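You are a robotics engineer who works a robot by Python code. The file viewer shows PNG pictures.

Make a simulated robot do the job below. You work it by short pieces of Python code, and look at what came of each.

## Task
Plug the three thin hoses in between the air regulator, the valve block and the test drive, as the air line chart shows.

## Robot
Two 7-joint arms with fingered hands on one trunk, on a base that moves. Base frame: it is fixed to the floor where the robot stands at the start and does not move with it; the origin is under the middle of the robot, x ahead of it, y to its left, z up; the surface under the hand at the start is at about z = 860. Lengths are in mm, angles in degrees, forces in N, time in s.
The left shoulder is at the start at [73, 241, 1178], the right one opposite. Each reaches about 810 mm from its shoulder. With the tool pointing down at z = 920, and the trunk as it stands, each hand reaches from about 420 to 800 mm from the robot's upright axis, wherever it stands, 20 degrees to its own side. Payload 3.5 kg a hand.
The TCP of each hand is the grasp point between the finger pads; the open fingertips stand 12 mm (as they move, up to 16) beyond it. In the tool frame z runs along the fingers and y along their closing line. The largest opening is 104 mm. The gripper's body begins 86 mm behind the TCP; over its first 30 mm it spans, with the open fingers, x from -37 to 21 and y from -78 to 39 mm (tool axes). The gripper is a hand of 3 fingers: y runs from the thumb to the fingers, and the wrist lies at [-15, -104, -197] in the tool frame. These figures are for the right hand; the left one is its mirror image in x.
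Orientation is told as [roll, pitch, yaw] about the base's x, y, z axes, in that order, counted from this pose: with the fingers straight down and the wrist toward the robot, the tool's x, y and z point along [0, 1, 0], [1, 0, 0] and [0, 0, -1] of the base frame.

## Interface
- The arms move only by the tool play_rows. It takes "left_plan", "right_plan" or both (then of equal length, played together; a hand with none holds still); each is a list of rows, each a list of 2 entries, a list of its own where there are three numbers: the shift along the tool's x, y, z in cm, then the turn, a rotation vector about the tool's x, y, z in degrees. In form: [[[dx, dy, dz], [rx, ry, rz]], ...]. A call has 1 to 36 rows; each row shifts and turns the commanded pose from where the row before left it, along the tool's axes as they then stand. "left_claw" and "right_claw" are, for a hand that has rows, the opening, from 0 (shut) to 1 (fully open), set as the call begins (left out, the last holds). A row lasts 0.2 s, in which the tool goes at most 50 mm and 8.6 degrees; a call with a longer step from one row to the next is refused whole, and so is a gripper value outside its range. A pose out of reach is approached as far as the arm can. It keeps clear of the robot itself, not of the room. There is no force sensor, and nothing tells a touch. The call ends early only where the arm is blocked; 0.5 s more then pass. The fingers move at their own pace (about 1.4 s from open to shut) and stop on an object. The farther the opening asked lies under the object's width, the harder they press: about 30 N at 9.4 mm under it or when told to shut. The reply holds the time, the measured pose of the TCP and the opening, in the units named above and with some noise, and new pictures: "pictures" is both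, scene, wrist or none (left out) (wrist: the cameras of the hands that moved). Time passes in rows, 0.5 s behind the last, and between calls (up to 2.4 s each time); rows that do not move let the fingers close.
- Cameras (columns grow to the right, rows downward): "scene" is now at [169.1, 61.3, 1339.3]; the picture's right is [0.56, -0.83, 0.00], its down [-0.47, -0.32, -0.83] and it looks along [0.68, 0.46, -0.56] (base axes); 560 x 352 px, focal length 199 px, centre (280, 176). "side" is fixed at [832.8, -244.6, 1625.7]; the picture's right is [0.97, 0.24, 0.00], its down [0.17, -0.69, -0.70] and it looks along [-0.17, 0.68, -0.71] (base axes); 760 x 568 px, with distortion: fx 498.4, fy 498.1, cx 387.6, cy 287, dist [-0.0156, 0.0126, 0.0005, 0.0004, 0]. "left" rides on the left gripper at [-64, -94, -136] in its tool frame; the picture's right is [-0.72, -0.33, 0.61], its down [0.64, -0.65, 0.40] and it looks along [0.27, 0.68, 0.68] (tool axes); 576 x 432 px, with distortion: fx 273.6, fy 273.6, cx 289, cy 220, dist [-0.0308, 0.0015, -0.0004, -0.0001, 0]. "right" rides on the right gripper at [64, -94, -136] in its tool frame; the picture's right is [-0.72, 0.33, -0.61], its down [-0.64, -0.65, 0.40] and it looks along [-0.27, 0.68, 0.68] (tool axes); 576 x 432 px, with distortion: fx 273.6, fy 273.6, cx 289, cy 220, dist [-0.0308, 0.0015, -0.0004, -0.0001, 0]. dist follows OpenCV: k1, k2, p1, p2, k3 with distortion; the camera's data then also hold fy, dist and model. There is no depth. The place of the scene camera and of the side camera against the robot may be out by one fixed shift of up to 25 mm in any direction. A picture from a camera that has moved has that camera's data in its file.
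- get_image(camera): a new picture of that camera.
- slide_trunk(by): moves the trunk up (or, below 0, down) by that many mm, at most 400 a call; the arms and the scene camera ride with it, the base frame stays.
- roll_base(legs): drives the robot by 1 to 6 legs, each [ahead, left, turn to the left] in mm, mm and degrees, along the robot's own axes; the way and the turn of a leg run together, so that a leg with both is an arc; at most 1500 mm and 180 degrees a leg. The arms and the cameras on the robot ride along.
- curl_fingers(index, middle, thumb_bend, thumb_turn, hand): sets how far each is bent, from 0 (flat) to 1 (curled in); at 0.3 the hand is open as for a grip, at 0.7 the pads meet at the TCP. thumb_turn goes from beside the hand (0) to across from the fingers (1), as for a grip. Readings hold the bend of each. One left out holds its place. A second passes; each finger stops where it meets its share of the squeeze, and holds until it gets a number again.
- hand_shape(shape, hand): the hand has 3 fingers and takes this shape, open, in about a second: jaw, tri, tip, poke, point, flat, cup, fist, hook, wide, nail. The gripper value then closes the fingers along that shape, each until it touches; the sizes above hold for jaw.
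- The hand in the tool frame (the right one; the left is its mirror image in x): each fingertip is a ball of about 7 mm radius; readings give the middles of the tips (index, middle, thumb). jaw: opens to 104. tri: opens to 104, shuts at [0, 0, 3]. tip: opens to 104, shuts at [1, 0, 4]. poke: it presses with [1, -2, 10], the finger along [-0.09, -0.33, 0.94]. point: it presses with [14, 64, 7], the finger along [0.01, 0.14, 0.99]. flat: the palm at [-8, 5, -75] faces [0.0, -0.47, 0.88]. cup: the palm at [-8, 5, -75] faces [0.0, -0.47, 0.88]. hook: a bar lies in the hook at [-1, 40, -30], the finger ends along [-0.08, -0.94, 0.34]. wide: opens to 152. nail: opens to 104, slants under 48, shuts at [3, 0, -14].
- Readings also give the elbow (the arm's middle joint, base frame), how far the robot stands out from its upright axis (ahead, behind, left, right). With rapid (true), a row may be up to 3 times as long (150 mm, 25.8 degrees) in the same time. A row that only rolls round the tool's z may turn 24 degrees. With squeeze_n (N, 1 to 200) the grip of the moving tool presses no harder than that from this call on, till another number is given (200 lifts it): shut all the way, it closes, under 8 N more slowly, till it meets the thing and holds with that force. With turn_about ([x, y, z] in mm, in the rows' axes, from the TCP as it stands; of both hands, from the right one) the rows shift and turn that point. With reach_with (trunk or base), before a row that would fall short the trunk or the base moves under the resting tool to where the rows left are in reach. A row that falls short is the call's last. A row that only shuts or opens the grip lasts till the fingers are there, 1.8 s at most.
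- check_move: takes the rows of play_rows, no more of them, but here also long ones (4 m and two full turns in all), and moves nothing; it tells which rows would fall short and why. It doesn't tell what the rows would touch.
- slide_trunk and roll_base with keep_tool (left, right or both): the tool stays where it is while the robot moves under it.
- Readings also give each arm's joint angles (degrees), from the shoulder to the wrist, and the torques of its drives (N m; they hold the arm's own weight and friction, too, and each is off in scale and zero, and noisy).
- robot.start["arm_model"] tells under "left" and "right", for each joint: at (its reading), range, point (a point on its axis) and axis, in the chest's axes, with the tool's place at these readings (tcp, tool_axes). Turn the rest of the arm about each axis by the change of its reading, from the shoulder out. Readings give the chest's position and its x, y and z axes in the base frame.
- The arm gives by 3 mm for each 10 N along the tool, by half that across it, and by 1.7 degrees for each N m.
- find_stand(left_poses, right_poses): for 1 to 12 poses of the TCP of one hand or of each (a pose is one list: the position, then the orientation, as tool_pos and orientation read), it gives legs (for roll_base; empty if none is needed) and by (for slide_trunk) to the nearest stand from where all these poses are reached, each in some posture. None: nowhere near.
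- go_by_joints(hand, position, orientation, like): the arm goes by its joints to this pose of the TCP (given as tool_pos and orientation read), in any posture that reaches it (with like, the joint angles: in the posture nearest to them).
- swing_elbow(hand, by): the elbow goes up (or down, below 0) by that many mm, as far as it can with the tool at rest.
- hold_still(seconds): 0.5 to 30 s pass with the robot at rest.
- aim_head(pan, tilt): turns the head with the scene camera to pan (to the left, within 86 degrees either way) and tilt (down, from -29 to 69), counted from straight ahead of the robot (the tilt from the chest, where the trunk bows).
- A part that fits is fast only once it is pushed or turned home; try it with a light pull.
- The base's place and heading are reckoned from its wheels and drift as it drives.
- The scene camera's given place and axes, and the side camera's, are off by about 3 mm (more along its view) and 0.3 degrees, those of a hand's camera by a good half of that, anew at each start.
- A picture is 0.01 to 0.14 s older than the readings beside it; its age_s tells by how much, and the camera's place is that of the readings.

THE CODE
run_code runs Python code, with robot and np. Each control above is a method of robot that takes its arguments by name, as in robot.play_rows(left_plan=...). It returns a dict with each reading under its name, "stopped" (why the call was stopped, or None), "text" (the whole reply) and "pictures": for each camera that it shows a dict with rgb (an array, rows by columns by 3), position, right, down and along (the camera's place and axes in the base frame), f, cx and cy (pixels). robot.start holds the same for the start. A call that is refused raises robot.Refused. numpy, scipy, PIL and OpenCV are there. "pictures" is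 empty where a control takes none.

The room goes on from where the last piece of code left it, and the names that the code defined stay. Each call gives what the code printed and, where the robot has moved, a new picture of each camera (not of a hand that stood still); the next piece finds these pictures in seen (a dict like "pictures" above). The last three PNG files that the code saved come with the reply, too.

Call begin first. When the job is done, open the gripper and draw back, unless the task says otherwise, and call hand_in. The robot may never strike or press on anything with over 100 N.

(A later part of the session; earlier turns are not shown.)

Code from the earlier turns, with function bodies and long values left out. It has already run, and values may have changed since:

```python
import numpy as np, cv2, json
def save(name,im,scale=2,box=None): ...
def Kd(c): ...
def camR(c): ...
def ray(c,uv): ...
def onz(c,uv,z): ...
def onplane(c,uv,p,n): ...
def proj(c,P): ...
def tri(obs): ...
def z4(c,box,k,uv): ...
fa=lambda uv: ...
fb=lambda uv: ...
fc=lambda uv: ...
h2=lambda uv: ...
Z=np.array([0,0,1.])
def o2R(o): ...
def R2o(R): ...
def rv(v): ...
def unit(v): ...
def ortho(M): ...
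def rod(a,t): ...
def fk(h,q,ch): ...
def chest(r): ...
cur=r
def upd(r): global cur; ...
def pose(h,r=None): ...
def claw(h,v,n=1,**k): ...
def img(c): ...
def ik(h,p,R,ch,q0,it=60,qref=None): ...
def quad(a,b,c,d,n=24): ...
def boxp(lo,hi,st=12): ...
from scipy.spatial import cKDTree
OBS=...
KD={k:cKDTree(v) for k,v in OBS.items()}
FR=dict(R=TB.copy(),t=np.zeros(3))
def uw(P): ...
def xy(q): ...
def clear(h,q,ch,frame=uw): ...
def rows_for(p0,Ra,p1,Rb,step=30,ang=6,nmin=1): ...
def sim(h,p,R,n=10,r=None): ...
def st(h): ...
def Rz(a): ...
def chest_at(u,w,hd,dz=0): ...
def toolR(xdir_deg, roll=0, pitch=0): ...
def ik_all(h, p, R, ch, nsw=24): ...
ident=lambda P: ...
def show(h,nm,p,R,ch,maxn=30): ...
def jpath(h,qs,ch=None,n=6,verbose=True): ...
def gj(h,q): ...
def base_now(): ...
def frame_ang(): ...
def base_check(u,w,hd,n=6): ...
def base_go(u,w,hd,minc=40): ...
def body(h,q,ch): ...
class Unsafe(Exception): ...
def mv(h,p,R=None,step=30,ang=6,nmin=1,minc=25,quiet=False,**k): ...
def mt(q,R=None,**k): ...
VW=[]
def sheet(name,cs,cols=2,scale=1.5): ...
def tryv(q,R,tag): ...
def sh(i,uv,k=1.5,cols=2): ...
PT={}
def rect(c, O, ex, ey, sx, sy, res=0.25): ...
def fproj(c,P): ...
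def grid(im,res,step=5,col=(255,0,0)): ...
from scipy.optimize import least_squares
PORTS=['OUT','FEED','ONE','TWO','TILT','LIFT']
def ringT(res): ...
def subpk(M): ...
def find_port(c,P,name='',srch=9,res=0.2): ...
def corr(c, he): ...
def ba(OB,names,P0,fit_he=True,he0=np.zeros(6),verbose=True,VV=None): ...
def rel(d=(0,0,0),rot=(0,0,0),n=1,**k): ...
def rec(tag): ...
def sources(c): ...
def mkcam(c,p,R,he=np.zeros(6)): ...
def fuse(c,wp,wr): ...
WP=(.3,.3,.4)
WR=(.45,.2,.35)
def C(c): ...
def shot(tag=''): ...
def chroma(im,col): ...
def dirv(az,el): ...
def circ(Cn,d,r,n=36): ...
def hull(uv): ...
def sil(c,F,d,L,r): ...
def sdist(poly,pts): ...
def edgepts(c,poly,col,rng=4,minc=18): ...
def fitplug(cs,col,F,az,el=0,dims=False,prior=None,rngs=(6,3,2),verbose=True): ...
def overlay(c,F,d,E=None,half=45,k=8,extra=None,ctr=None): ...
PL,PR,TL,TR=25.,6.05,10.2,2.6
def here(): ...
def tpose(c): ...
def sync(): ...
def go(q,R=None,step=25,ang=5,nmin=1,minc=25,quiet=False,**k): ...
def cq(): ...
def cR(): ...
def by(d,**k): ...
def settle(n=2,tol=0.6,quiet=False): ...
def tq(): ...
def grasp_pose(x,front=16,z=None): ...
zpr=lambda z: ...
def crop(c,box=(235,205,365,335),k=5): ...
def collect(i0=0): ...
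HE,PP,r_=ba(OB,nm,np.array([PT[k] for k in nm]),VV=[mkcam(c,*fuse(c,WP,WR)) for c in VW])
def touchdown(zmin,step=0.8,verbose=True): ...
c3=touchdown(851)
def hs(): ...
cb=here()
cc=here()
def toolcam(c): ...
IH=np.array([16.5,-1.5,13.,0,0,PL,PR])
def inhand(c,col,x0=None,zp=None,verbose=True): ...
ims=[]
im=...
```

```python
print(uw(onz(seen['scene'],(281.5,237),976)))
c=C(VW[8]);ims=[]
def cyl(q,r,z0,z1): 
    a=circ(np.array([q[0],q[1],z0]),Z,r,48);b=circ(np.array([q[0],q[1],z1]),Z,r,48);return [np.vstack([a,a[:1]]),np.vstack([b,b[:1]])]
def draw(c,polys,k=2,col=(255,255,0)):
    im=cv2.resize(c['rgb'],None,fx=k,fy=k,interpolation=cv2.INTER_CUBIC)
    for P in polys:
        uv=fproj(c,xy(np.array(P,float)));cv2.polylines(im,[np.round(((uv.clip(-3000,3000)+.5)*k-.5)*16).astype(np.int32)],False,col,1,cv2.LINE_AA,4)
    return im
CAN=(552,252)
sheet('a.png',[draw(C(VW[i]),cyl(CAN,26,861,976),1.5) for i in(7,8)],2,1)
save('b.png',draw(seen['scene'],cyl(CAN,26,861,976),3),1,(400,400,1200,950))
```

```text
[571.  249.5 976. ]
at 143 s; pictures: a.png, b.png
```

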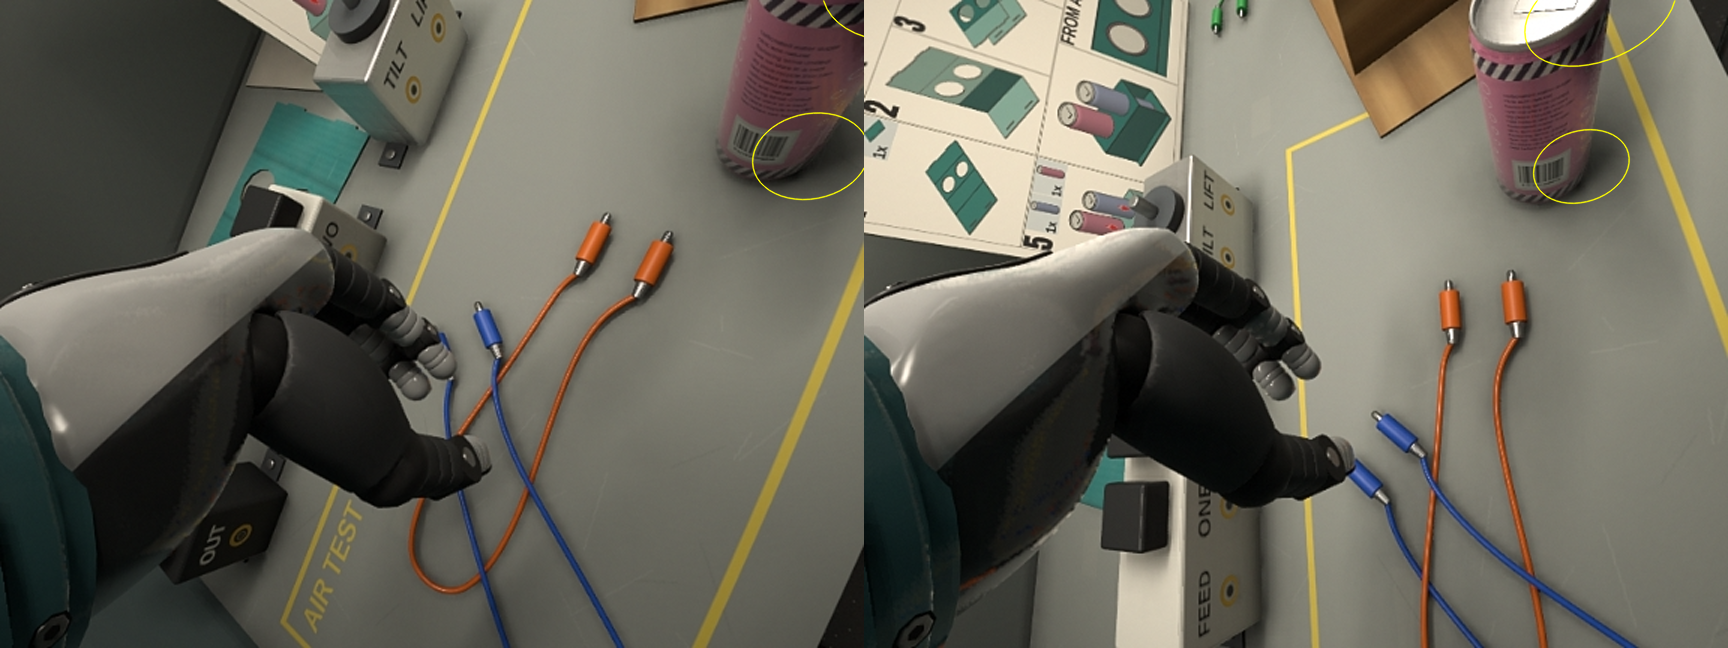

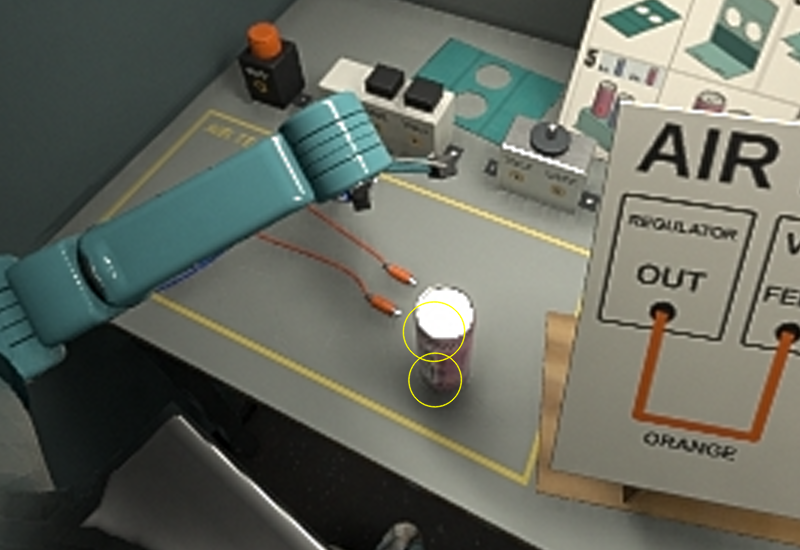

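```python
CAN=(572,249)
OBS['can']=np.vstack([circ(np.array([CAN[0],CAN[1],z_]),Z,r_,24) for z_ in np.linspace(860,980,13) for r_ in(26,13)]);KD['can']=cKDTree(OBS['can'])
go((610,400,925),toolR(110),step=15)
go((545,385,900),toolR(88),step=15)
c=here();x,im=inhand(c,'blue');hs()
save('a.png',c,2)
```

```text
at [609.2 400.3 923.8] err [-0.8  0.3 -1.2] q [-20.  47. -12. 134.   1. -80.  70.] dqsim 1.0 can (55, 'cam')
at [545.4 384.3 900.3] err [ 0.4 -0.7  0.3] q [-38.  56. -12. 137.  -5. -58.  67.] dqsim 1.0 wall (50, 'upper')
in hand: front [17.5 -2.8 13.1] az,el [-0.1  0.4] tip [27.7 -2.8 13.2] fingers mid [ 3.  -3.  13.4] n 87
w 4.8 [[-3.5, 7.7, -12.1], [8.9, -1.7, -58.9], [-2.4, -13.7, -14.7]] [0.75, 1.0, 0.5, 1.0]
at 146 s; pictures: scene, left, side, a.png
```

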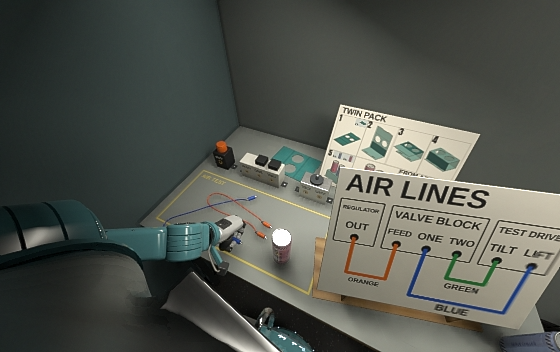

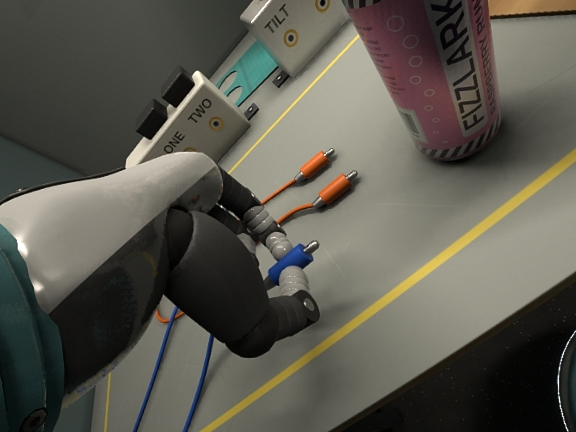

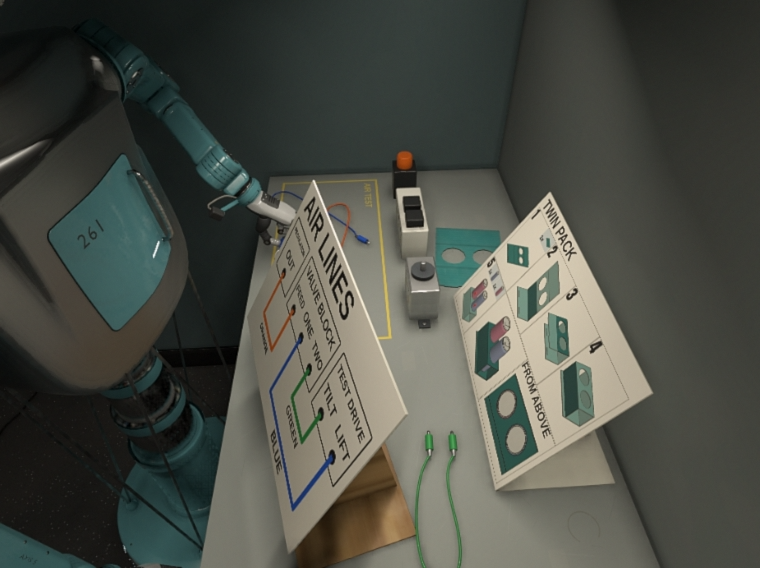

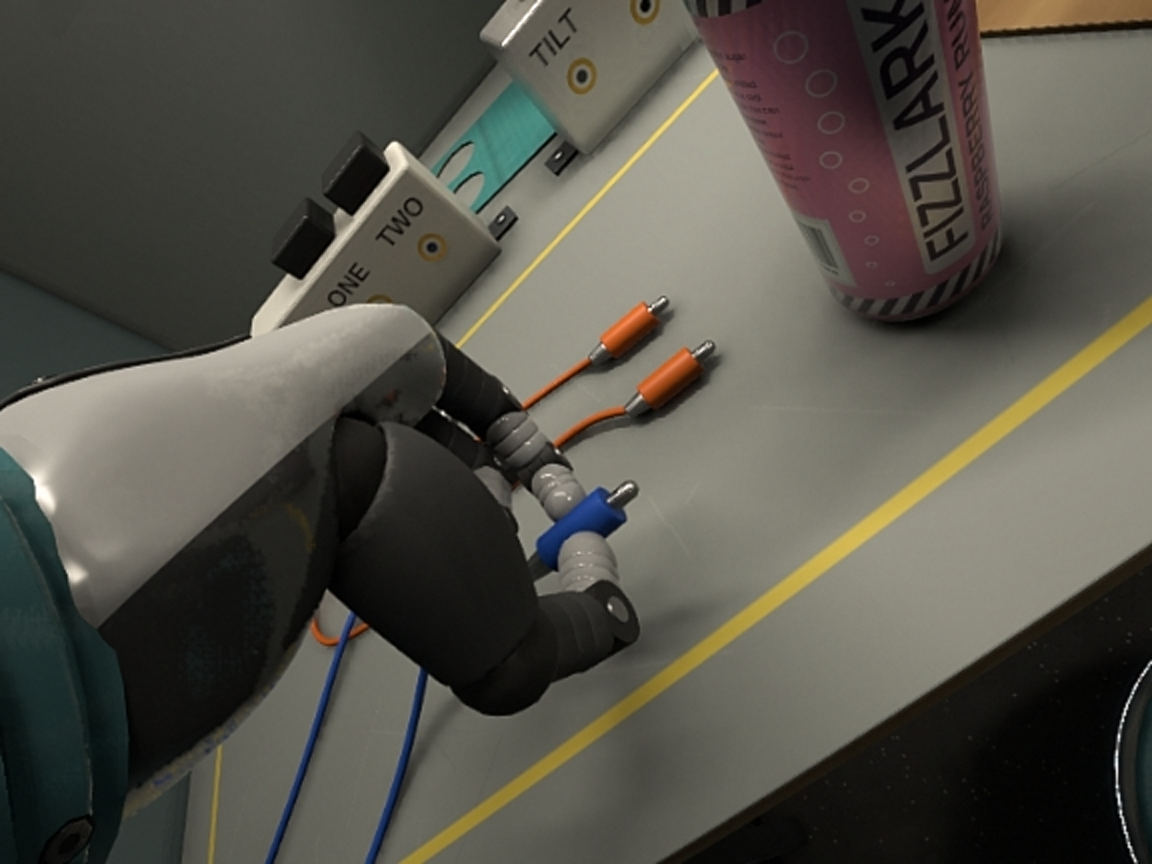

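```python
go((543,387,862),step=12);settle();go((543,387,854.5),step=4)
c=here();x,im=inhand(c,'blue')
claw('left',0.24);hs();c2=here()
by((0,0,12),step=6);by((0,0,60));c3=here()
sheet('a.png',[crop(c),crop(c2),crop(c3,(250,230,380,360))],3,1)
```

```text
at [543.8 384.9 861.6] err [ 0.8 -2.1 -0.4] q [-35.  52. -16. 130.  -9. -53.  66.] dqsim 1.0 table (51, 'hand')
settled, left [ 0.5  0.4 -0. ] [-0.2  0.2  0.3]
at [542.7 387.2 854.1] err [-0.3  0.2 -0.4] q [-35.  52. -17. 128.  -9. -52.  66.] dqsim 0.0 table (43, 'hand')
in hand: front [17.4 -3.  12.9] az,el [-0.7 -0.4] tip [27.6 -3.1 12.8] fingers mid [ 3.  -3.  13.4] n 87
w 25.2 [[-1.8, 19.6, -13.6], [8.9, -3.9, -47.9], [-2.4, -21.1, -15.5]] [0.71, 0.93, 0.5, 1.0]
at [543.  388.2 867.9] err [0.  1.2 1.4] q [-37.  53. -15. 130.  -9. -53.  67.] dqsim 1.0 table (54, 'hand')
at [540.6 385.7 925.7] err [-2.4 -1.3 -0.8] q [-42.  61.  -7. 142.  -3. -60.  69.] dqsim 1.0 wall (37, 'upper')
at 152 s; pictures: scene, left, side, a.png
```

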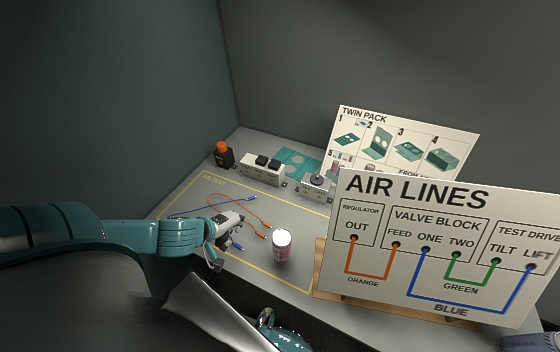

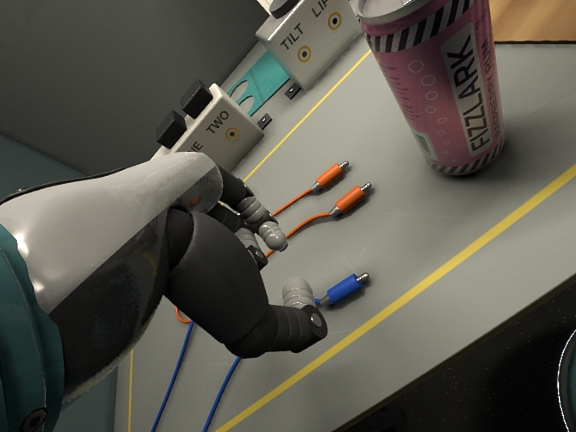

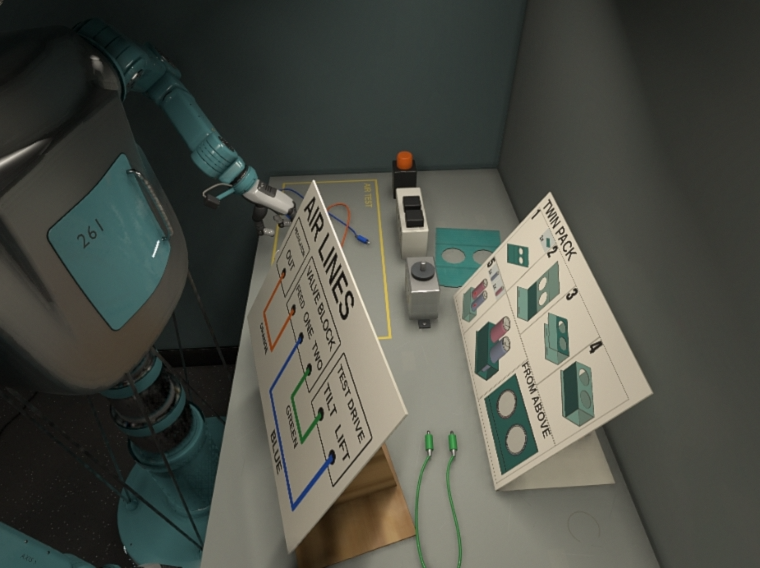

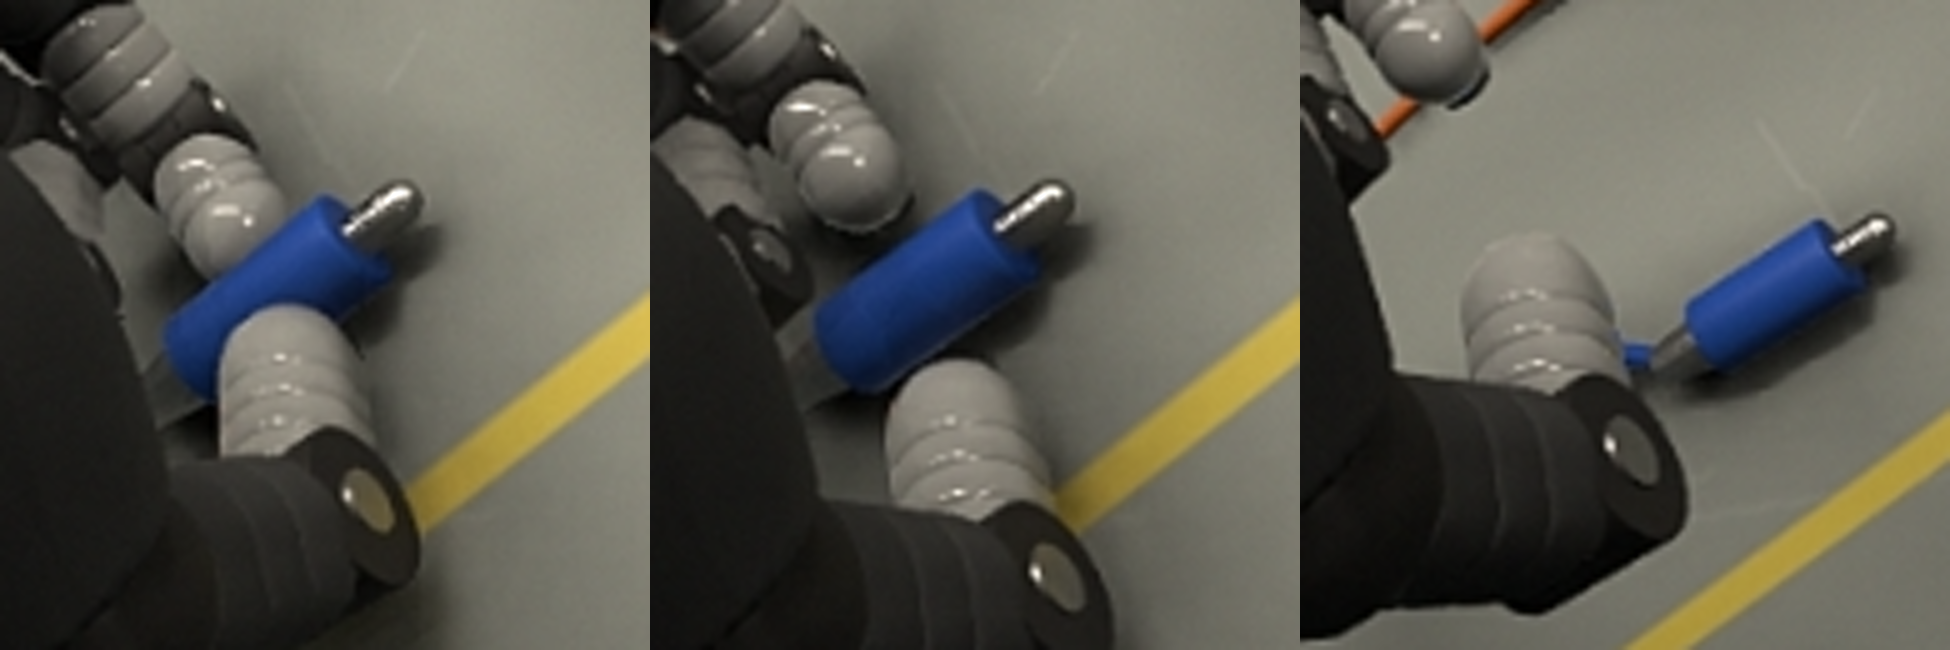

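```python
go((660,420,990),toolR(100))
go((740,480,1030),toolR(110))
r=upd(robot.slide_trunk(by=-70));sync();st('left')
i0=len(VW);cs=[]
for q,R in[((750,560,930),toolR(115)),((735,590,915),toolR(135)),((760,610,925),toolR(120,0,0)),((710,610,900),toolR(150,0))]:
    try:
        go(q,R);cs.append(here())
    except Unsafe as e: print(e)
sheet('a.png',cs,2,1.5)
```

```text
at [659.4 420.4 991.7] err [-0.6  0.4  1.7] q [-13.  65.  -6. 134.  24. -74.  66.] dqsim 1.0 wall (40, 'upper')
at [ 738.6  480.2 1030.7] err [-1.4  0.2  0.7] q [  5.  65.  -7. 118.  34. -79.  60.] dqsim 1.0 wall (49, 'upper')
left uwz [739.8 481.2 960.5] o [-0.2  0.  37.3] q [  1.6  56.5   3.8 121.2  31.  -83.6  52. ] w 25.2 elb [ 400.3  597.8 1093. ]
    {'chart': (209, 'cam'), 'poster': (297, 'fing'), 'can': (153, 'cam'), 'can2': (666, 'cam'), 'wall': (67, 'upper'), 'table': (149, 'hand')}
at [749.9 560.9 928.8] err [-0.1  0.9 -1.2] q [ -5.  56.  12. 109.  32. -73.  47.] dqsim 0.0 wall (62, 'upper')
at [734.5 590.1 915. ] err [-0.5  0.1  0. ] q [ -4.  52.  12. 108.  21. -83.  62.] dqsim 1.0 wall (76, 'upper')
at [757.4 609.8 923.8] err [-2.6 -0.2 -1.2] q [ -4.  57.  14. 100.  33. -71.  45.] dqsim 1.0 wall (60, 'upper')
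at [709.1 609.  899.6] err [-0.9 -1.  -0.4] q [ -5.  48.  13. 107.  14. -90.  72.] dqsim 1.0 wall (79, 'fing')
at 162 s; pictures: scene, right, left, side, a.png
```

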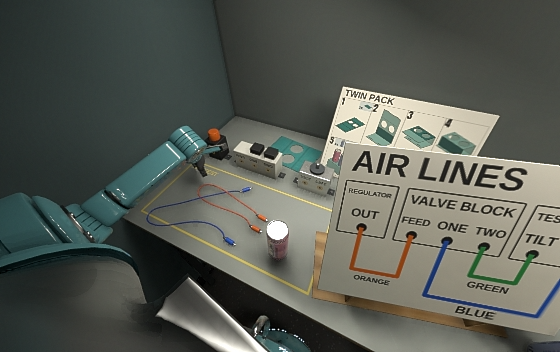

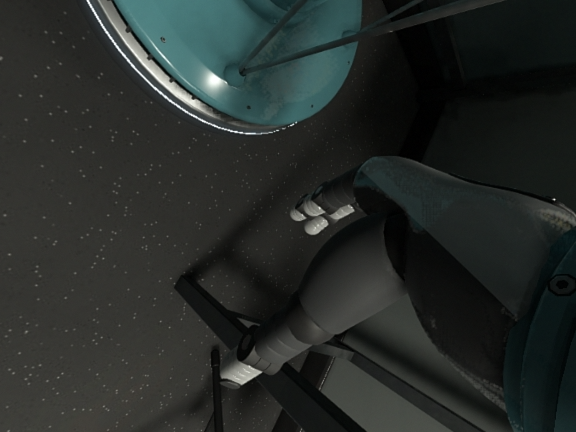

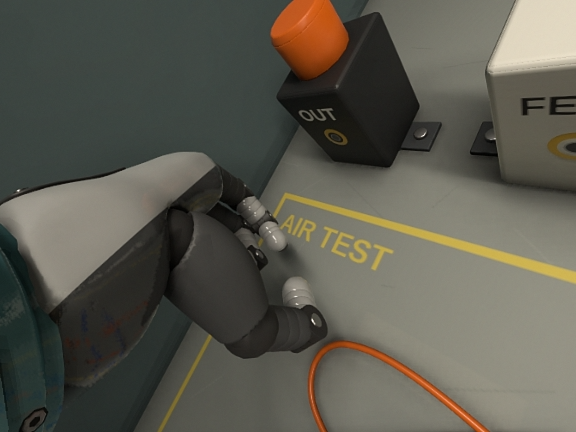

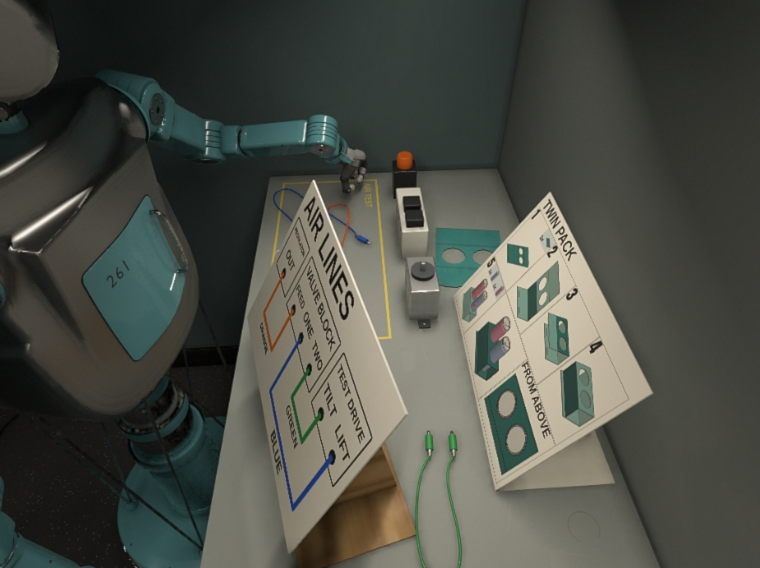

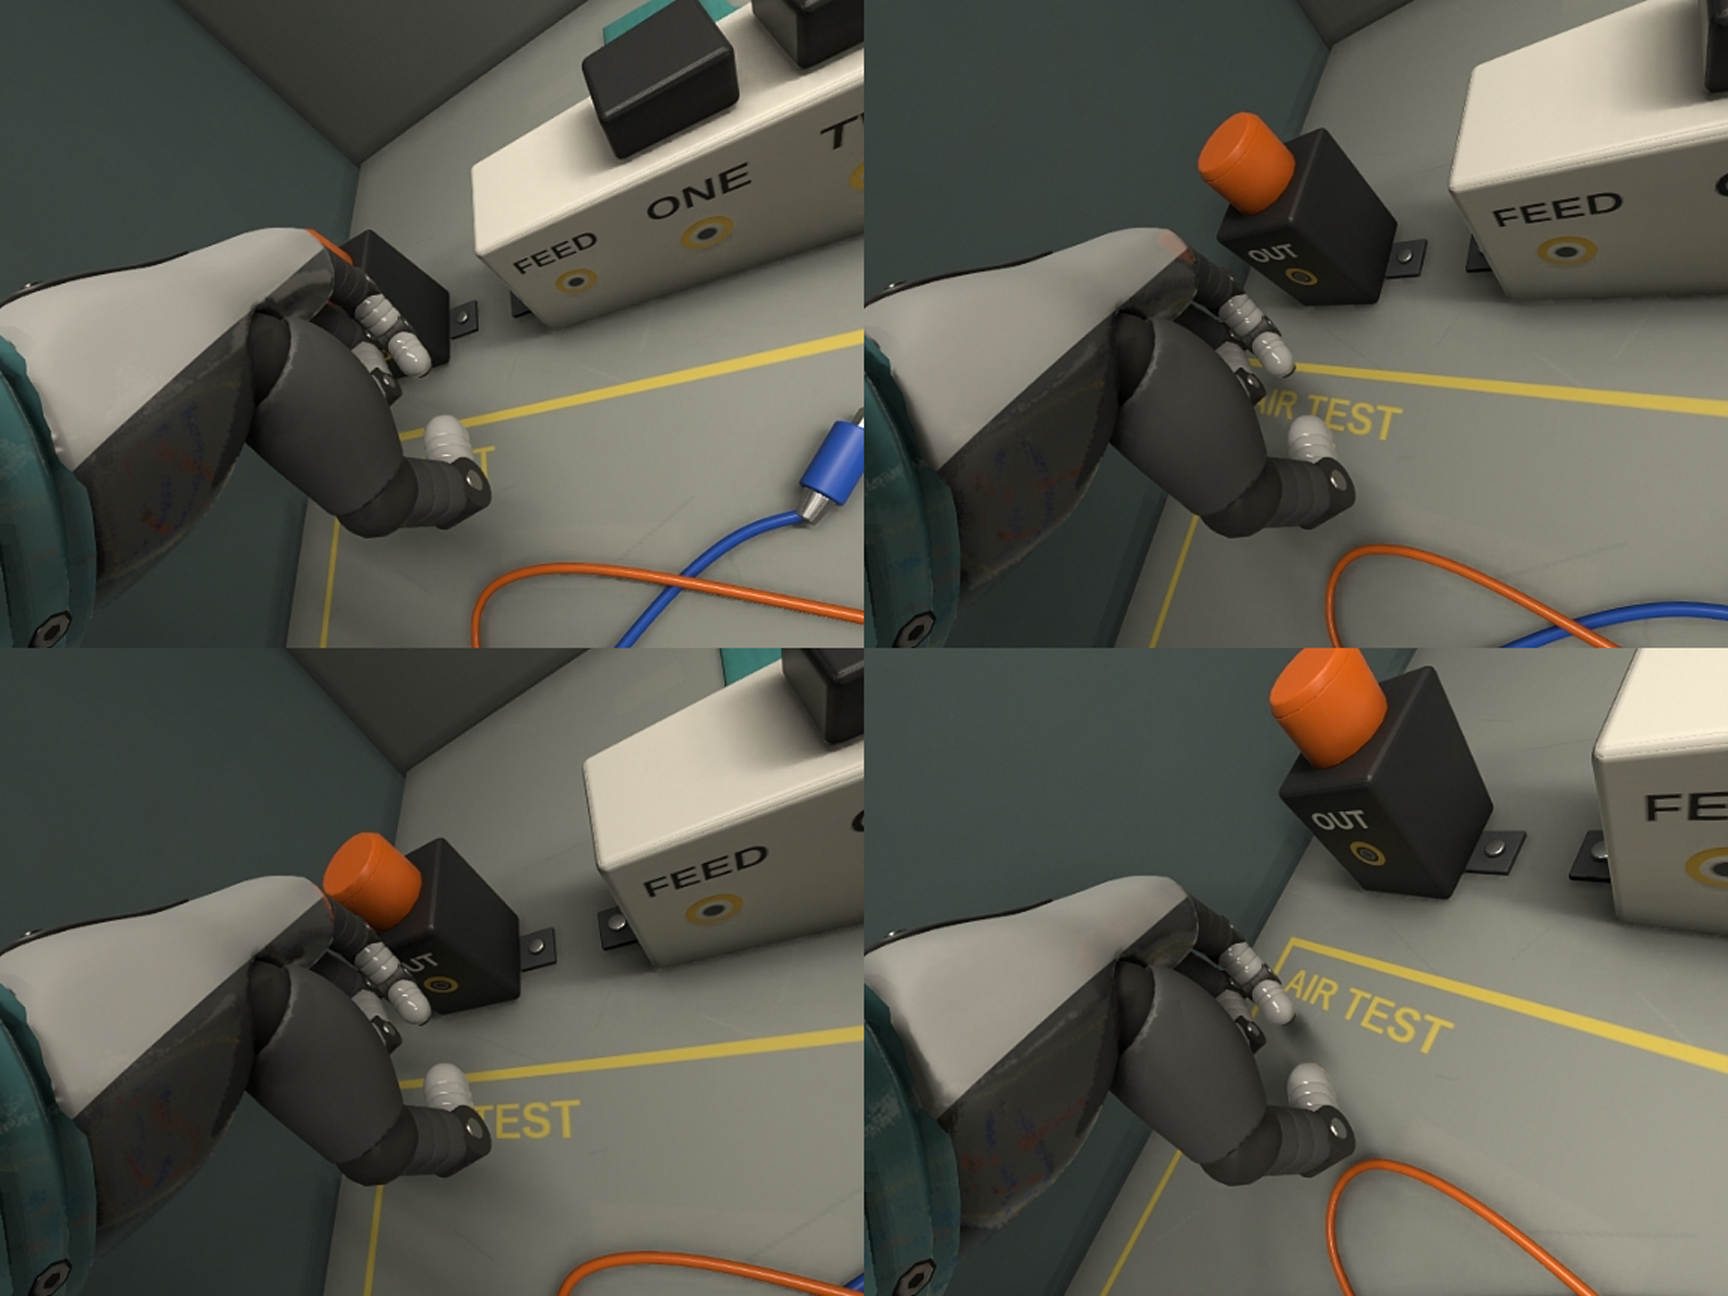

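```python
P,e=tri([(cs[1],sh(1,(1301,277))),(cs[2],sh(2,(441,985))),(cs[3],sh(3,(1367,854))),(C(VW[7]),(240/1.5,533/1.5)),(C(VW[0]),h2((415,717)))]);print(uw(P),e)
PT.update(PP);PT['OUT']=uw(P)
OB=collect();OB=[o for o in OB if not 13<o[0]<23];print(len(OB),[(i,k) for i,k,_ in OB if k=='OUT'])
def ba(OB,names,P0,verbose=True,VV=None,samez=True):
    idx=sorted({o[0] for o in OB})
    def res(x):
        he=x[:6];Ps=x[6:6+3*len(names)].reshape(-1,3);dv=x[6+3*len(names):].reshape(-1,3);cs={};out=[]
        for j,i in enumerate(idx):
            cs[i]=mkcam(VV[i],VV[i]['tp']+dv[j],VV[i]['tR'],he)
        for i,k,uv in OB: out.append((fproj(cs[i],xy(Ps[names.index(k)]))[0]-uv)/0.2)
        return np.r_[np.concatenate(out),x[:3]/2.,x[3:6]/0.2,(Ps-P0).ravel()/30,(Ps[:,2]-Ps[:,2].mean())/(0.1 if samez else 30),dv.ravel()/0.4]
    so=least_squares(res,np.r_[HE,np.array(P0).ravel(),np.zeros(3*len(idx))]);r_=so.fun[:2*len(OB)].reshape(-1,2)*0.2
    sg=np.sqrt(np.diag(np.linalg.inv(so.jac.T@so.jac)));n=6+3*len(names)
    if verbose:
        print('rms',np.sqrt((r_**2).mean()).round(2),'view rms',so.x[n:].std().round(2),'he',np.array2string(so.x[:6],precision=2),np.array2string(sg[:6],precision=2))
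        for k,P,s_ in zip(names,so.x[6:n].reshape(-1,3),sg[6:n].reshape(-1,3)): print(k,P,np.array2string(s_,precision=2))
    return so.x[:6],dict(zip(names,so.x[6:n].reshape(-1,3))),r_
HE,PP,r_=ba(OB,PORTS,np.array([PT[k] for k in PORTS]),VV=[mkcam(c,*fuse(c,WP,WR)) for c in VW]);PT.update(PP)
c=C(VW[-3])
im=grid(rect(c,PT['OUT']+[0,-60,0],(0,-1,0),(0,0,-1),110,70,0.2),0.2,10);save('a.png',im,1)
c=C(VW[2]);im=grid(rect(c,PT['ONE']+[0,-20,0],(0,-1,0),(0,0,-1),100,70,0.2),0.2,10);save('b.png',im,1)
c=C(VW[1]);im=grid(rect(c,PT['TILT']+[0,-20,0],(0,-1,0),(0,0,-1),100,70,0.2),0.2,10);save('c.png',im,1)
```

```text
[805.9 629.  904.7] [0.1 0.9 0.6 1.  1.8]
88 []
rms 0.05 view rms 0.28 he [-0.06 -1.41  1.31  0.08  0.28 -0.  ] [0.35 0.27 1.1  0.05 0.05 0.05]
OUT [805.9 629.  900.1] [30.   30.    1.11]
FEED [809.6 504.8 900.1] [0.26 0.31 1.11]
ONE [809.5 449.7 900.1] [0.24 0.3  1.11]
TWO [809.4 394.7 900.1] [0.24 0.29 1.11]
TILT [809.3 255.5 900.1] [0.28 0.33 1.11]
LIFT [809.2 203.5 900.1] [0.31 0.36 1.11]
at 162 s; pictures: a.png, b.png, c.png
```

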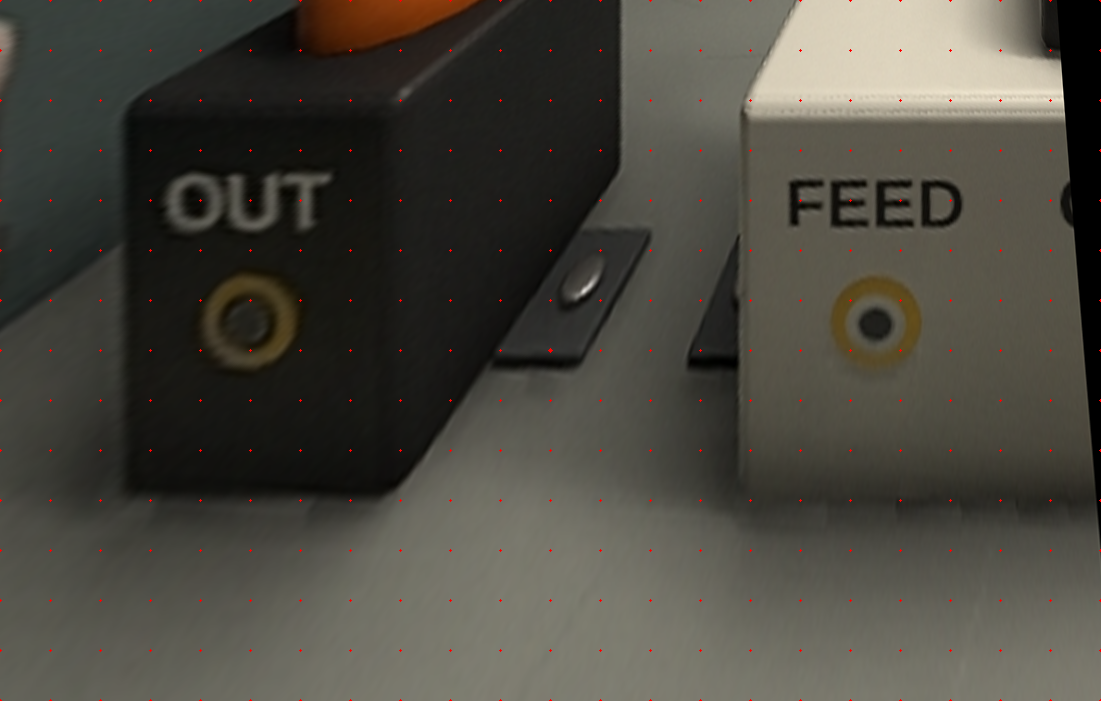

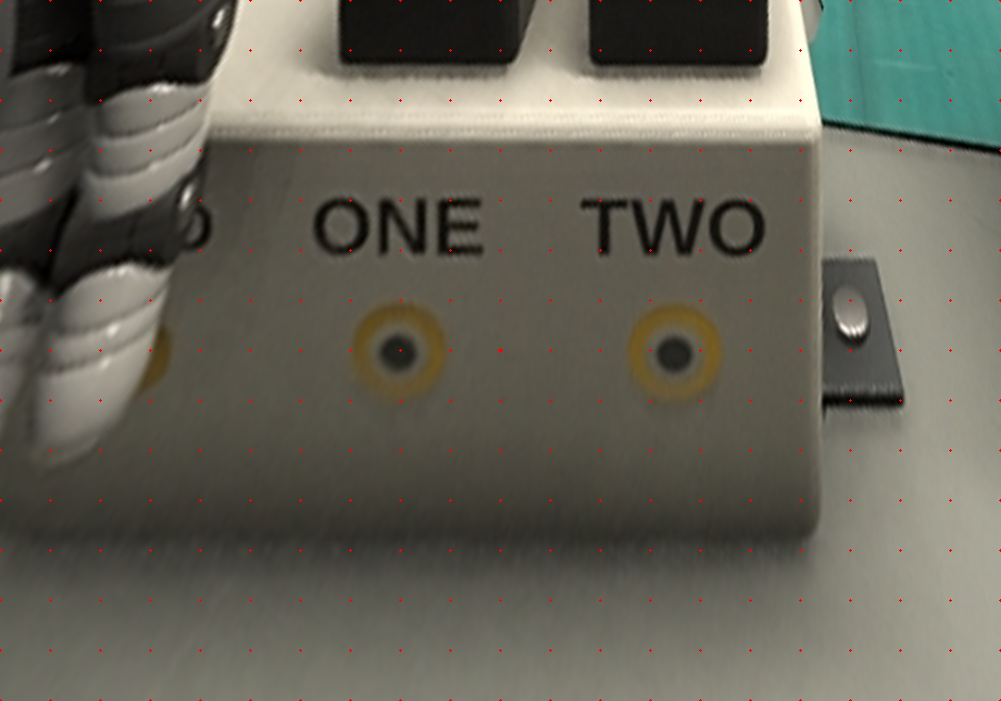

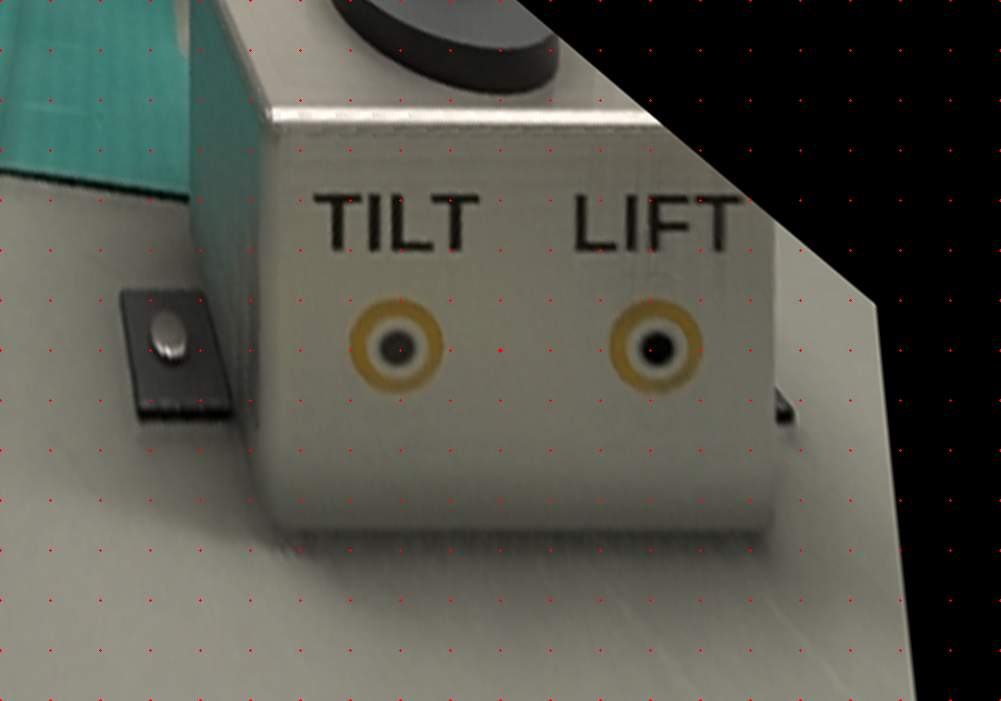

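```python
def find_port(c,P,name='',srch=9,res=0.2):
    uv=fproj(c,xy(P))[0];cp=uw(c['position'])
    if not(8<uv[0]<568 and 8<uv[1]<424) or unit(P-cp)[0]<0.2: return None
    im=rect(c,P,(0,-1,0),(0,0,-1),11.5+srch,11.5+srch,res).astype(np.float32)
    ring,disc=ringT(res)
    yel=(im[...,0]-im[...,2])/(im.sum(2)/3+25) if name!='OUT' else im[...,0]-im[...,2]
    pk=subpk(cv2.matchTemplate(yel,ring,cv2.TM_CCOEFF_NORMED))
    if pk is None or pk[2]<0.7: return None
    d=np.array(pk[:2])*res-srch
    Q=P+np.array([0,-d[0],-d[1]]);d2=np.array([0,0.5])
    if name!='OUT':
        im2=rect(c,Q,(0,-1,0),(0,0,-1),7,7,res).astype(np.float32);n=int(round(6.5/res))
        pk2=subpk(cv2.matchTemplate(-im2[...,:2].sum(2),disc[n:-n,n:-n].copy(),cv2.TM_CCOEFF_NORMED))
        if pk2 is None or pk2[2]<0.7: return None
        d2=np.array(pk2[:2])*res-(7-(11.5-n*res))
    Q2=Q+np.array([0,-d2[0],-d2[1]])*0.5
    return fproj(c,xy(Q2))[0],pk[2],d2,Q2
PT['OUT']=np.array([809.7,632.5,900.1])
for i,c in enumerate(VW):
    f=find_port(C(c),PT['OUT'],'OUT')
    if f and not 12<i<23: print(i,round(float(f[1]),2),f[3])
OB=collect();OB=[o for o in OB if not 13<o[0]<23]
HE,PP,r_=ba(OB,PORTS,np.array([PT[k] for k in PORTS]),VV=[mkcam(c,*fuse(c,WP,WR)) for c in VW]);PT.update(PP)
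cs=[C(VW[i]) for i in(6,7,8,9)]+[C(VW[i0-1])]
xo1,E=fitplug(cs,'orange',np.array([643.5,320,866.5]),-99);xo2,E=fitplug(cs,'orange',np.array([604,321,866.5]),-97)
ch=chest(cur)
for xx in(xo1,xo2):
  for a in(80,65,55,45,35,25):
    G=xx[:3]-20*dirv(xx[3],0);R=toolR(a);q=G-R@np.array([-3,-1.5,0]);q[2]=853
    qq,e=ik('left',xy(q),FR['R']@R,ch,[0,50,0,120,40,-70,20]);print(a,qq.round(0),round(e,1),{k:v for k,v in clear('left',qq,ch).items() if v[0]<100})
```

```text
0 0.73 [809.7 634.4 901.2]
1 0.75 [809.7 633.6 901.1]
7 0.87 [809.7 633.7 900. ]
11 0.72 [809.7 634.2 900.1]
12 0.76 [809.7 634.4 900.9]
24 0.76 [809.7 633.6 900.3]
25 0.76 [809.7 633.5 900.2]
69 0.84 [809.7 635.2 900. ]
70 0.86 [809.7 635.6 899. ]
71 0.89 [809.7 635.1 899.5]
rms 0.05 view rms 0.29 he [-0.13 -1.46  2.09  0.08  0.27 -0.02] [0.34 0.24 1.   0.04 0.05 0.04]
OUT [809.6 634.6 899.4] [0.33 0.43 1.03]
FEED [809.5 504.8 899.4] [0.25 0.3  1.03]
ONE [809.4 449.7 899.4] [0.24 0.29 1.02]
TWO [809.4 394.7 899.4] [0.24 0.28 1.02]
TILT [809.3 255.5 899.4] [0.28 0.32 1.03]
LIFT [809.2 203.5 899.4] [0.3  0.35 1.03]
orange front [644.1 318.7 870.6] az,el [-96.   11.9] L,r [25.    6.05] n [96, 80, 76, 109, 0] rms 0.79
orange front [606.  322.1 870.8] az,el [-94.9  12.4] L,r [25.    6.06] n [82, 87, 82, 99, 0] rms 0.85
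80 [-13.  39.  -9. 130.  15. -68.  32.] 0.0 {'can': (-6, 'cam'), 'table': (41, 'hand')}
65 [-13.  44.  -7. 127.  29. -60.  17.] 0.0 {'can': (22, 'cam'), 'table': (41, 'hand')}
55 [-12.  48.  -7. 124.  39. -56.   5.] 0.0 {'can': (39, 'cam'), 'wall': (88, 'upper'), 'table': (41, 'hand')}
45 [ -9.  53.  -9. 121.  50. -53.  -6.] 0.0 {'can': (48, 'fing'), 'wall': (76, 'upper'), 'table': (41, 'hand')}
35 [ -5.  57. -13. 118.  61. -51. -19.] 0.0 {'can': (48, 'fing'), 'wall': (68, 'upper'), 'table': (41, 'hand')}
25 [ -1.  58. -17. 114.  71. -52. -33.] 0.0 {'can': (47, 'fing'), 'wall': (66, 'upper'), 'table': (41, 'hand')}
80 [-22.  39.  -6. 135.  11. -66.  33.] 0.1 {'can': (22, 'cam'), 'table': (41, 'hand')}
65 [-23.  44.  -3. 133.  26. -58.  18.] 0.0 {'can': (32, 'fing'), 'wall': (93, 'upper'), 'table': (41, 'hand')}
55 [-22.  49.  -3. 130.  36. -54.   8.] 0.0 {'can': (31, 'fing'), 'wall': (78, 'upper'), 'table': (41, 'hand')}
45 [-21.  54.  -4. 128.  47. -50.  -4.] 0.0 {'can': (31, 'fing'), 'wall': (65, 'upper'), 'table': (41, 'hand')}
35 [-17.  59.  -7. 124.  58. -47. -16.] 0.0 {'can': (30, 'fing'), 'wall': (55, 'upper'), 'table': (41, 'hand')}
25 [-12.  62. -11. 121.  69. -48. -30.] 0.0 {'can': (30, 'fing'), 'wall': (51, 'upper'), 'table': (41, 'hand')}
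at 162 s; pictures: none, as the robot has not moved
```

```python
def pinch_pose(x,a,back=20,z=853):
    G=x[:3]-back*dirv(x[3],0);R=toolR(a);q=G-R@np.array([-3,-1.0,0]);q[2]=z;return q,R
go((700,540,960),toolR(120));go((670,420,950),toolR(85));c0=here()
q,R=pinch_pose(xo1,58,20,925);go(q,R);c1=here()
q[2]=885;go(q,R);c2=settle()
cs=[c0,c1,c2]
x,E=fitplug(cs+[C(VW[i]) for i in(7,8,9)],'orange',np.array([644,319,867.]),-96)
xo1,E=fitplug(cs,'orange',np.array([644,319,866.5]),-96,prior=zpr(866.2))
sheet('a.png',[overlay(c,xo1[:3],dirv(*xo1[3:5]),e,40,8) for c,e in zip(cs,E)],3,1)
```

```text
at [698.6 540.6 957.9] err [-1.4  0.6 -2.1] q [-15.  54.  21. 125.  29. -85.  55.] dqsim 1.0 wall (60, 'upper')
at [668.3 419.5 949.3] err [-1.7 -0.5 -0.7] q [-19.  57.  13. 136.  36. -72.  39.] dqsim 1.0 wall (53, 'upper')
at [648.8 341.3 923.8] err [ 0.2  0.7 -1.2] q [ -9.  60.  -5. 135.  42. -62.  22.] dqsim 1.0 can (49, 'fing')
at [647.7 339.1 884. ] err [-1.  -1.4 -1. ] q [-10.  56.  -9. 130.  37. -57.  19.] dqsim 1.0 can (43, 'cam')
settled, left [-0.4  0.1 -0.1] [0.1 0.  0.1]
orange front [644.3 318.7 867.5] az,el [-94.9  -2.4] L,r [25.    6.06] n [62, 39, 72, 75, 72, 109] rms 0.92
orange front [645.5 321.  865.8] az,el [-97.6  -0.2] L,r [25.    6.05] n [111, 64, 85] rms 0.85
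at 169 s; pictures: scene, left, side, a.png
```

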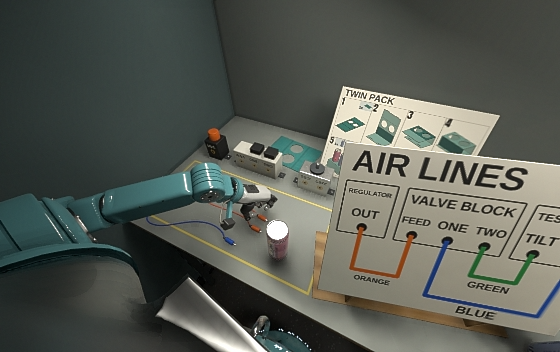

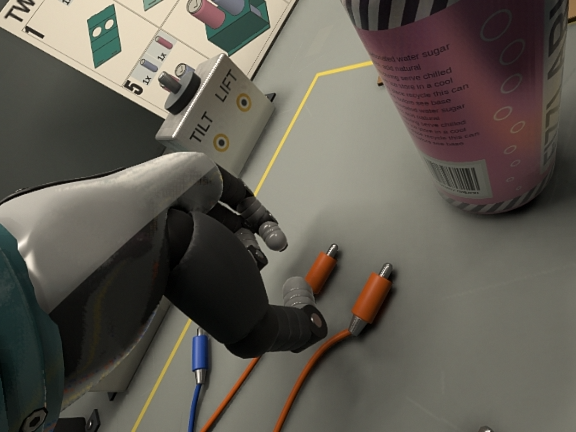

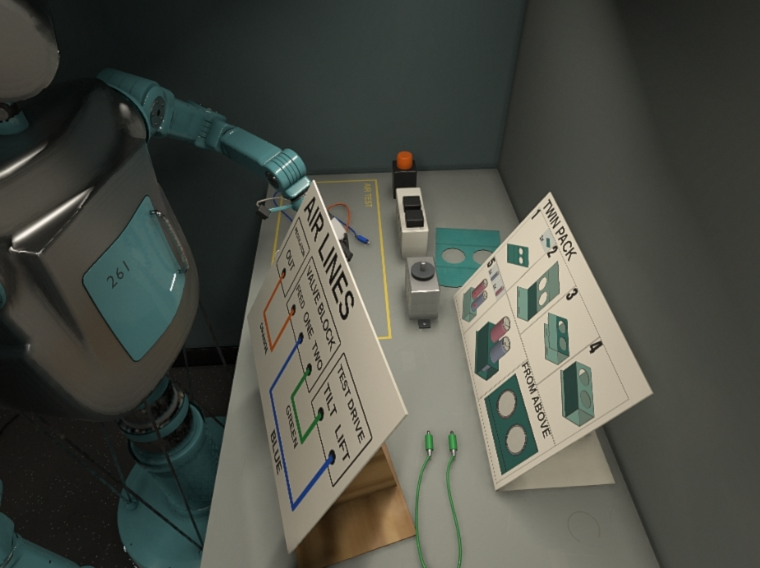

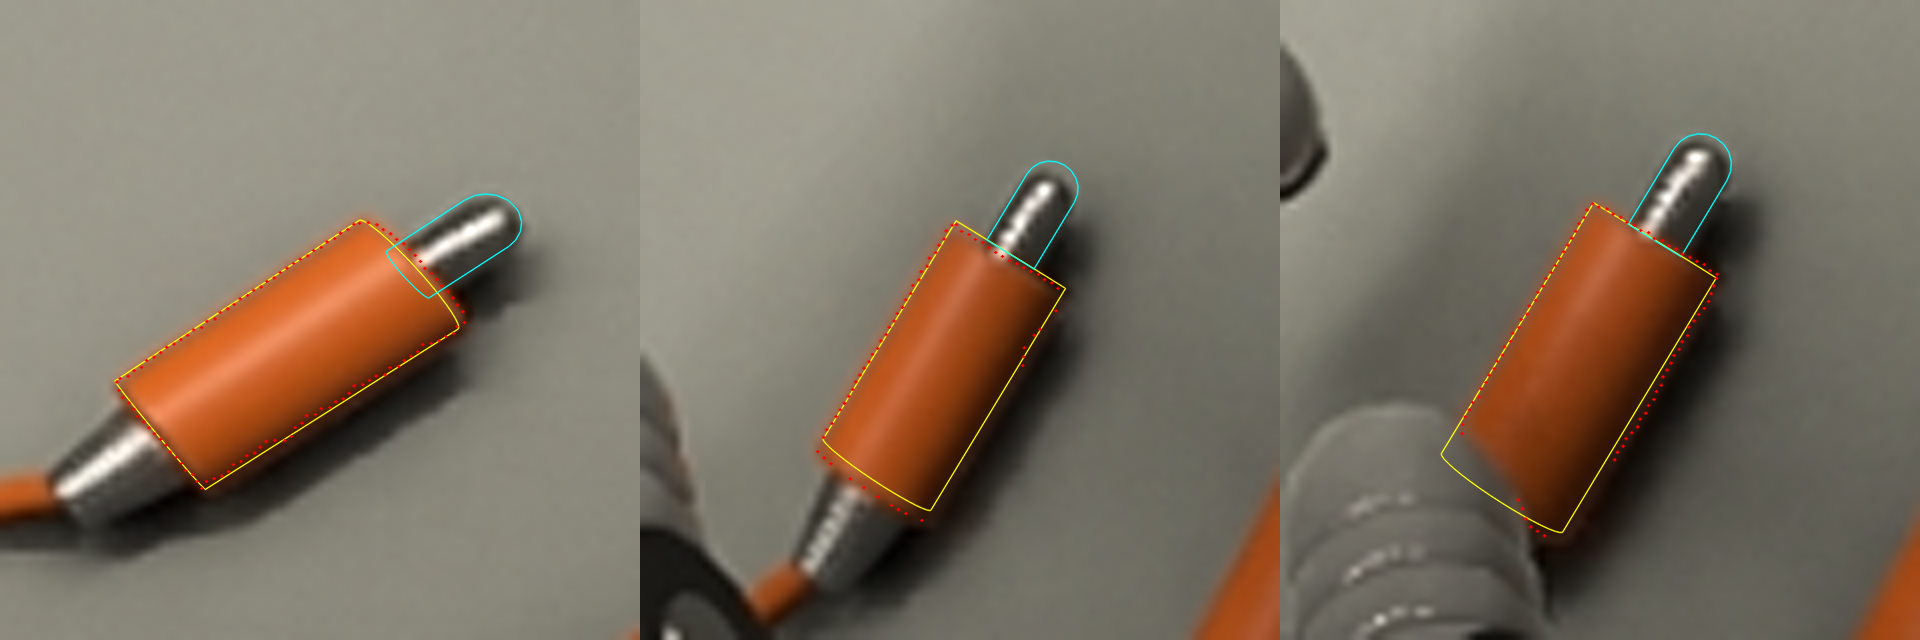

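```python
claw('left',0.21)
q,R=pinch_pose(xo1,62,13,868);go(q,R);settle();by((0,0,-11),step=5,quiet=True)
c3=touchdown(851.5)
claw('left',0.0,n=1,squeeze_n=6);upd(robot.hold_still(seconds=0.5));c4=here();hs()
claw('left',0.21);c5=here();hs()
sheet('a.png',[crop(c) for c in(c3,c4,c5)],3,1)
```

```text
at [650.5 335.7 869.6] err [ 0.9 -0.3  1.6] q [-10.  52. -11. 129.  32. -58.  21.] dqsim 0.0 can (27, 'cam')
settled, left [ 0.4 -0.1 -0. ] [ 0.  -0.   0.2]
Traceback (most recent call last):
  File "code43", line 3, in <module>
    q,R=pinch_pose(xo1,62,13,868);go(q,R);settle();by((0,0,-11),step=5,quiet=True)
                                                   ~~^^^^^^^^^^^^^^^^^^^^^^^^^^^^^
  File "code28", line 30, in by
    def by(d,**k): return go(cq()+np.array(d,float),**k)
                          ~~^^^^^^^^^^^^^^^^^^^^^^^^^^^^
  File "code28", line 16, in go
    if e>3 or bad: raise Unsafe(f'ik {e} {bad} q={qq.round(0)}')
                   ^^^^^^^^^^^^^^^^^^^^^^^^^^^^^^^^^^^^^^^^^^^^^
Unsafe: ik 0.0 {'can': (23, 'cam')} q=[-10.  51. -12. 127.  31. -57.  21.]
at 171 s; pictures: scene, left, side
```

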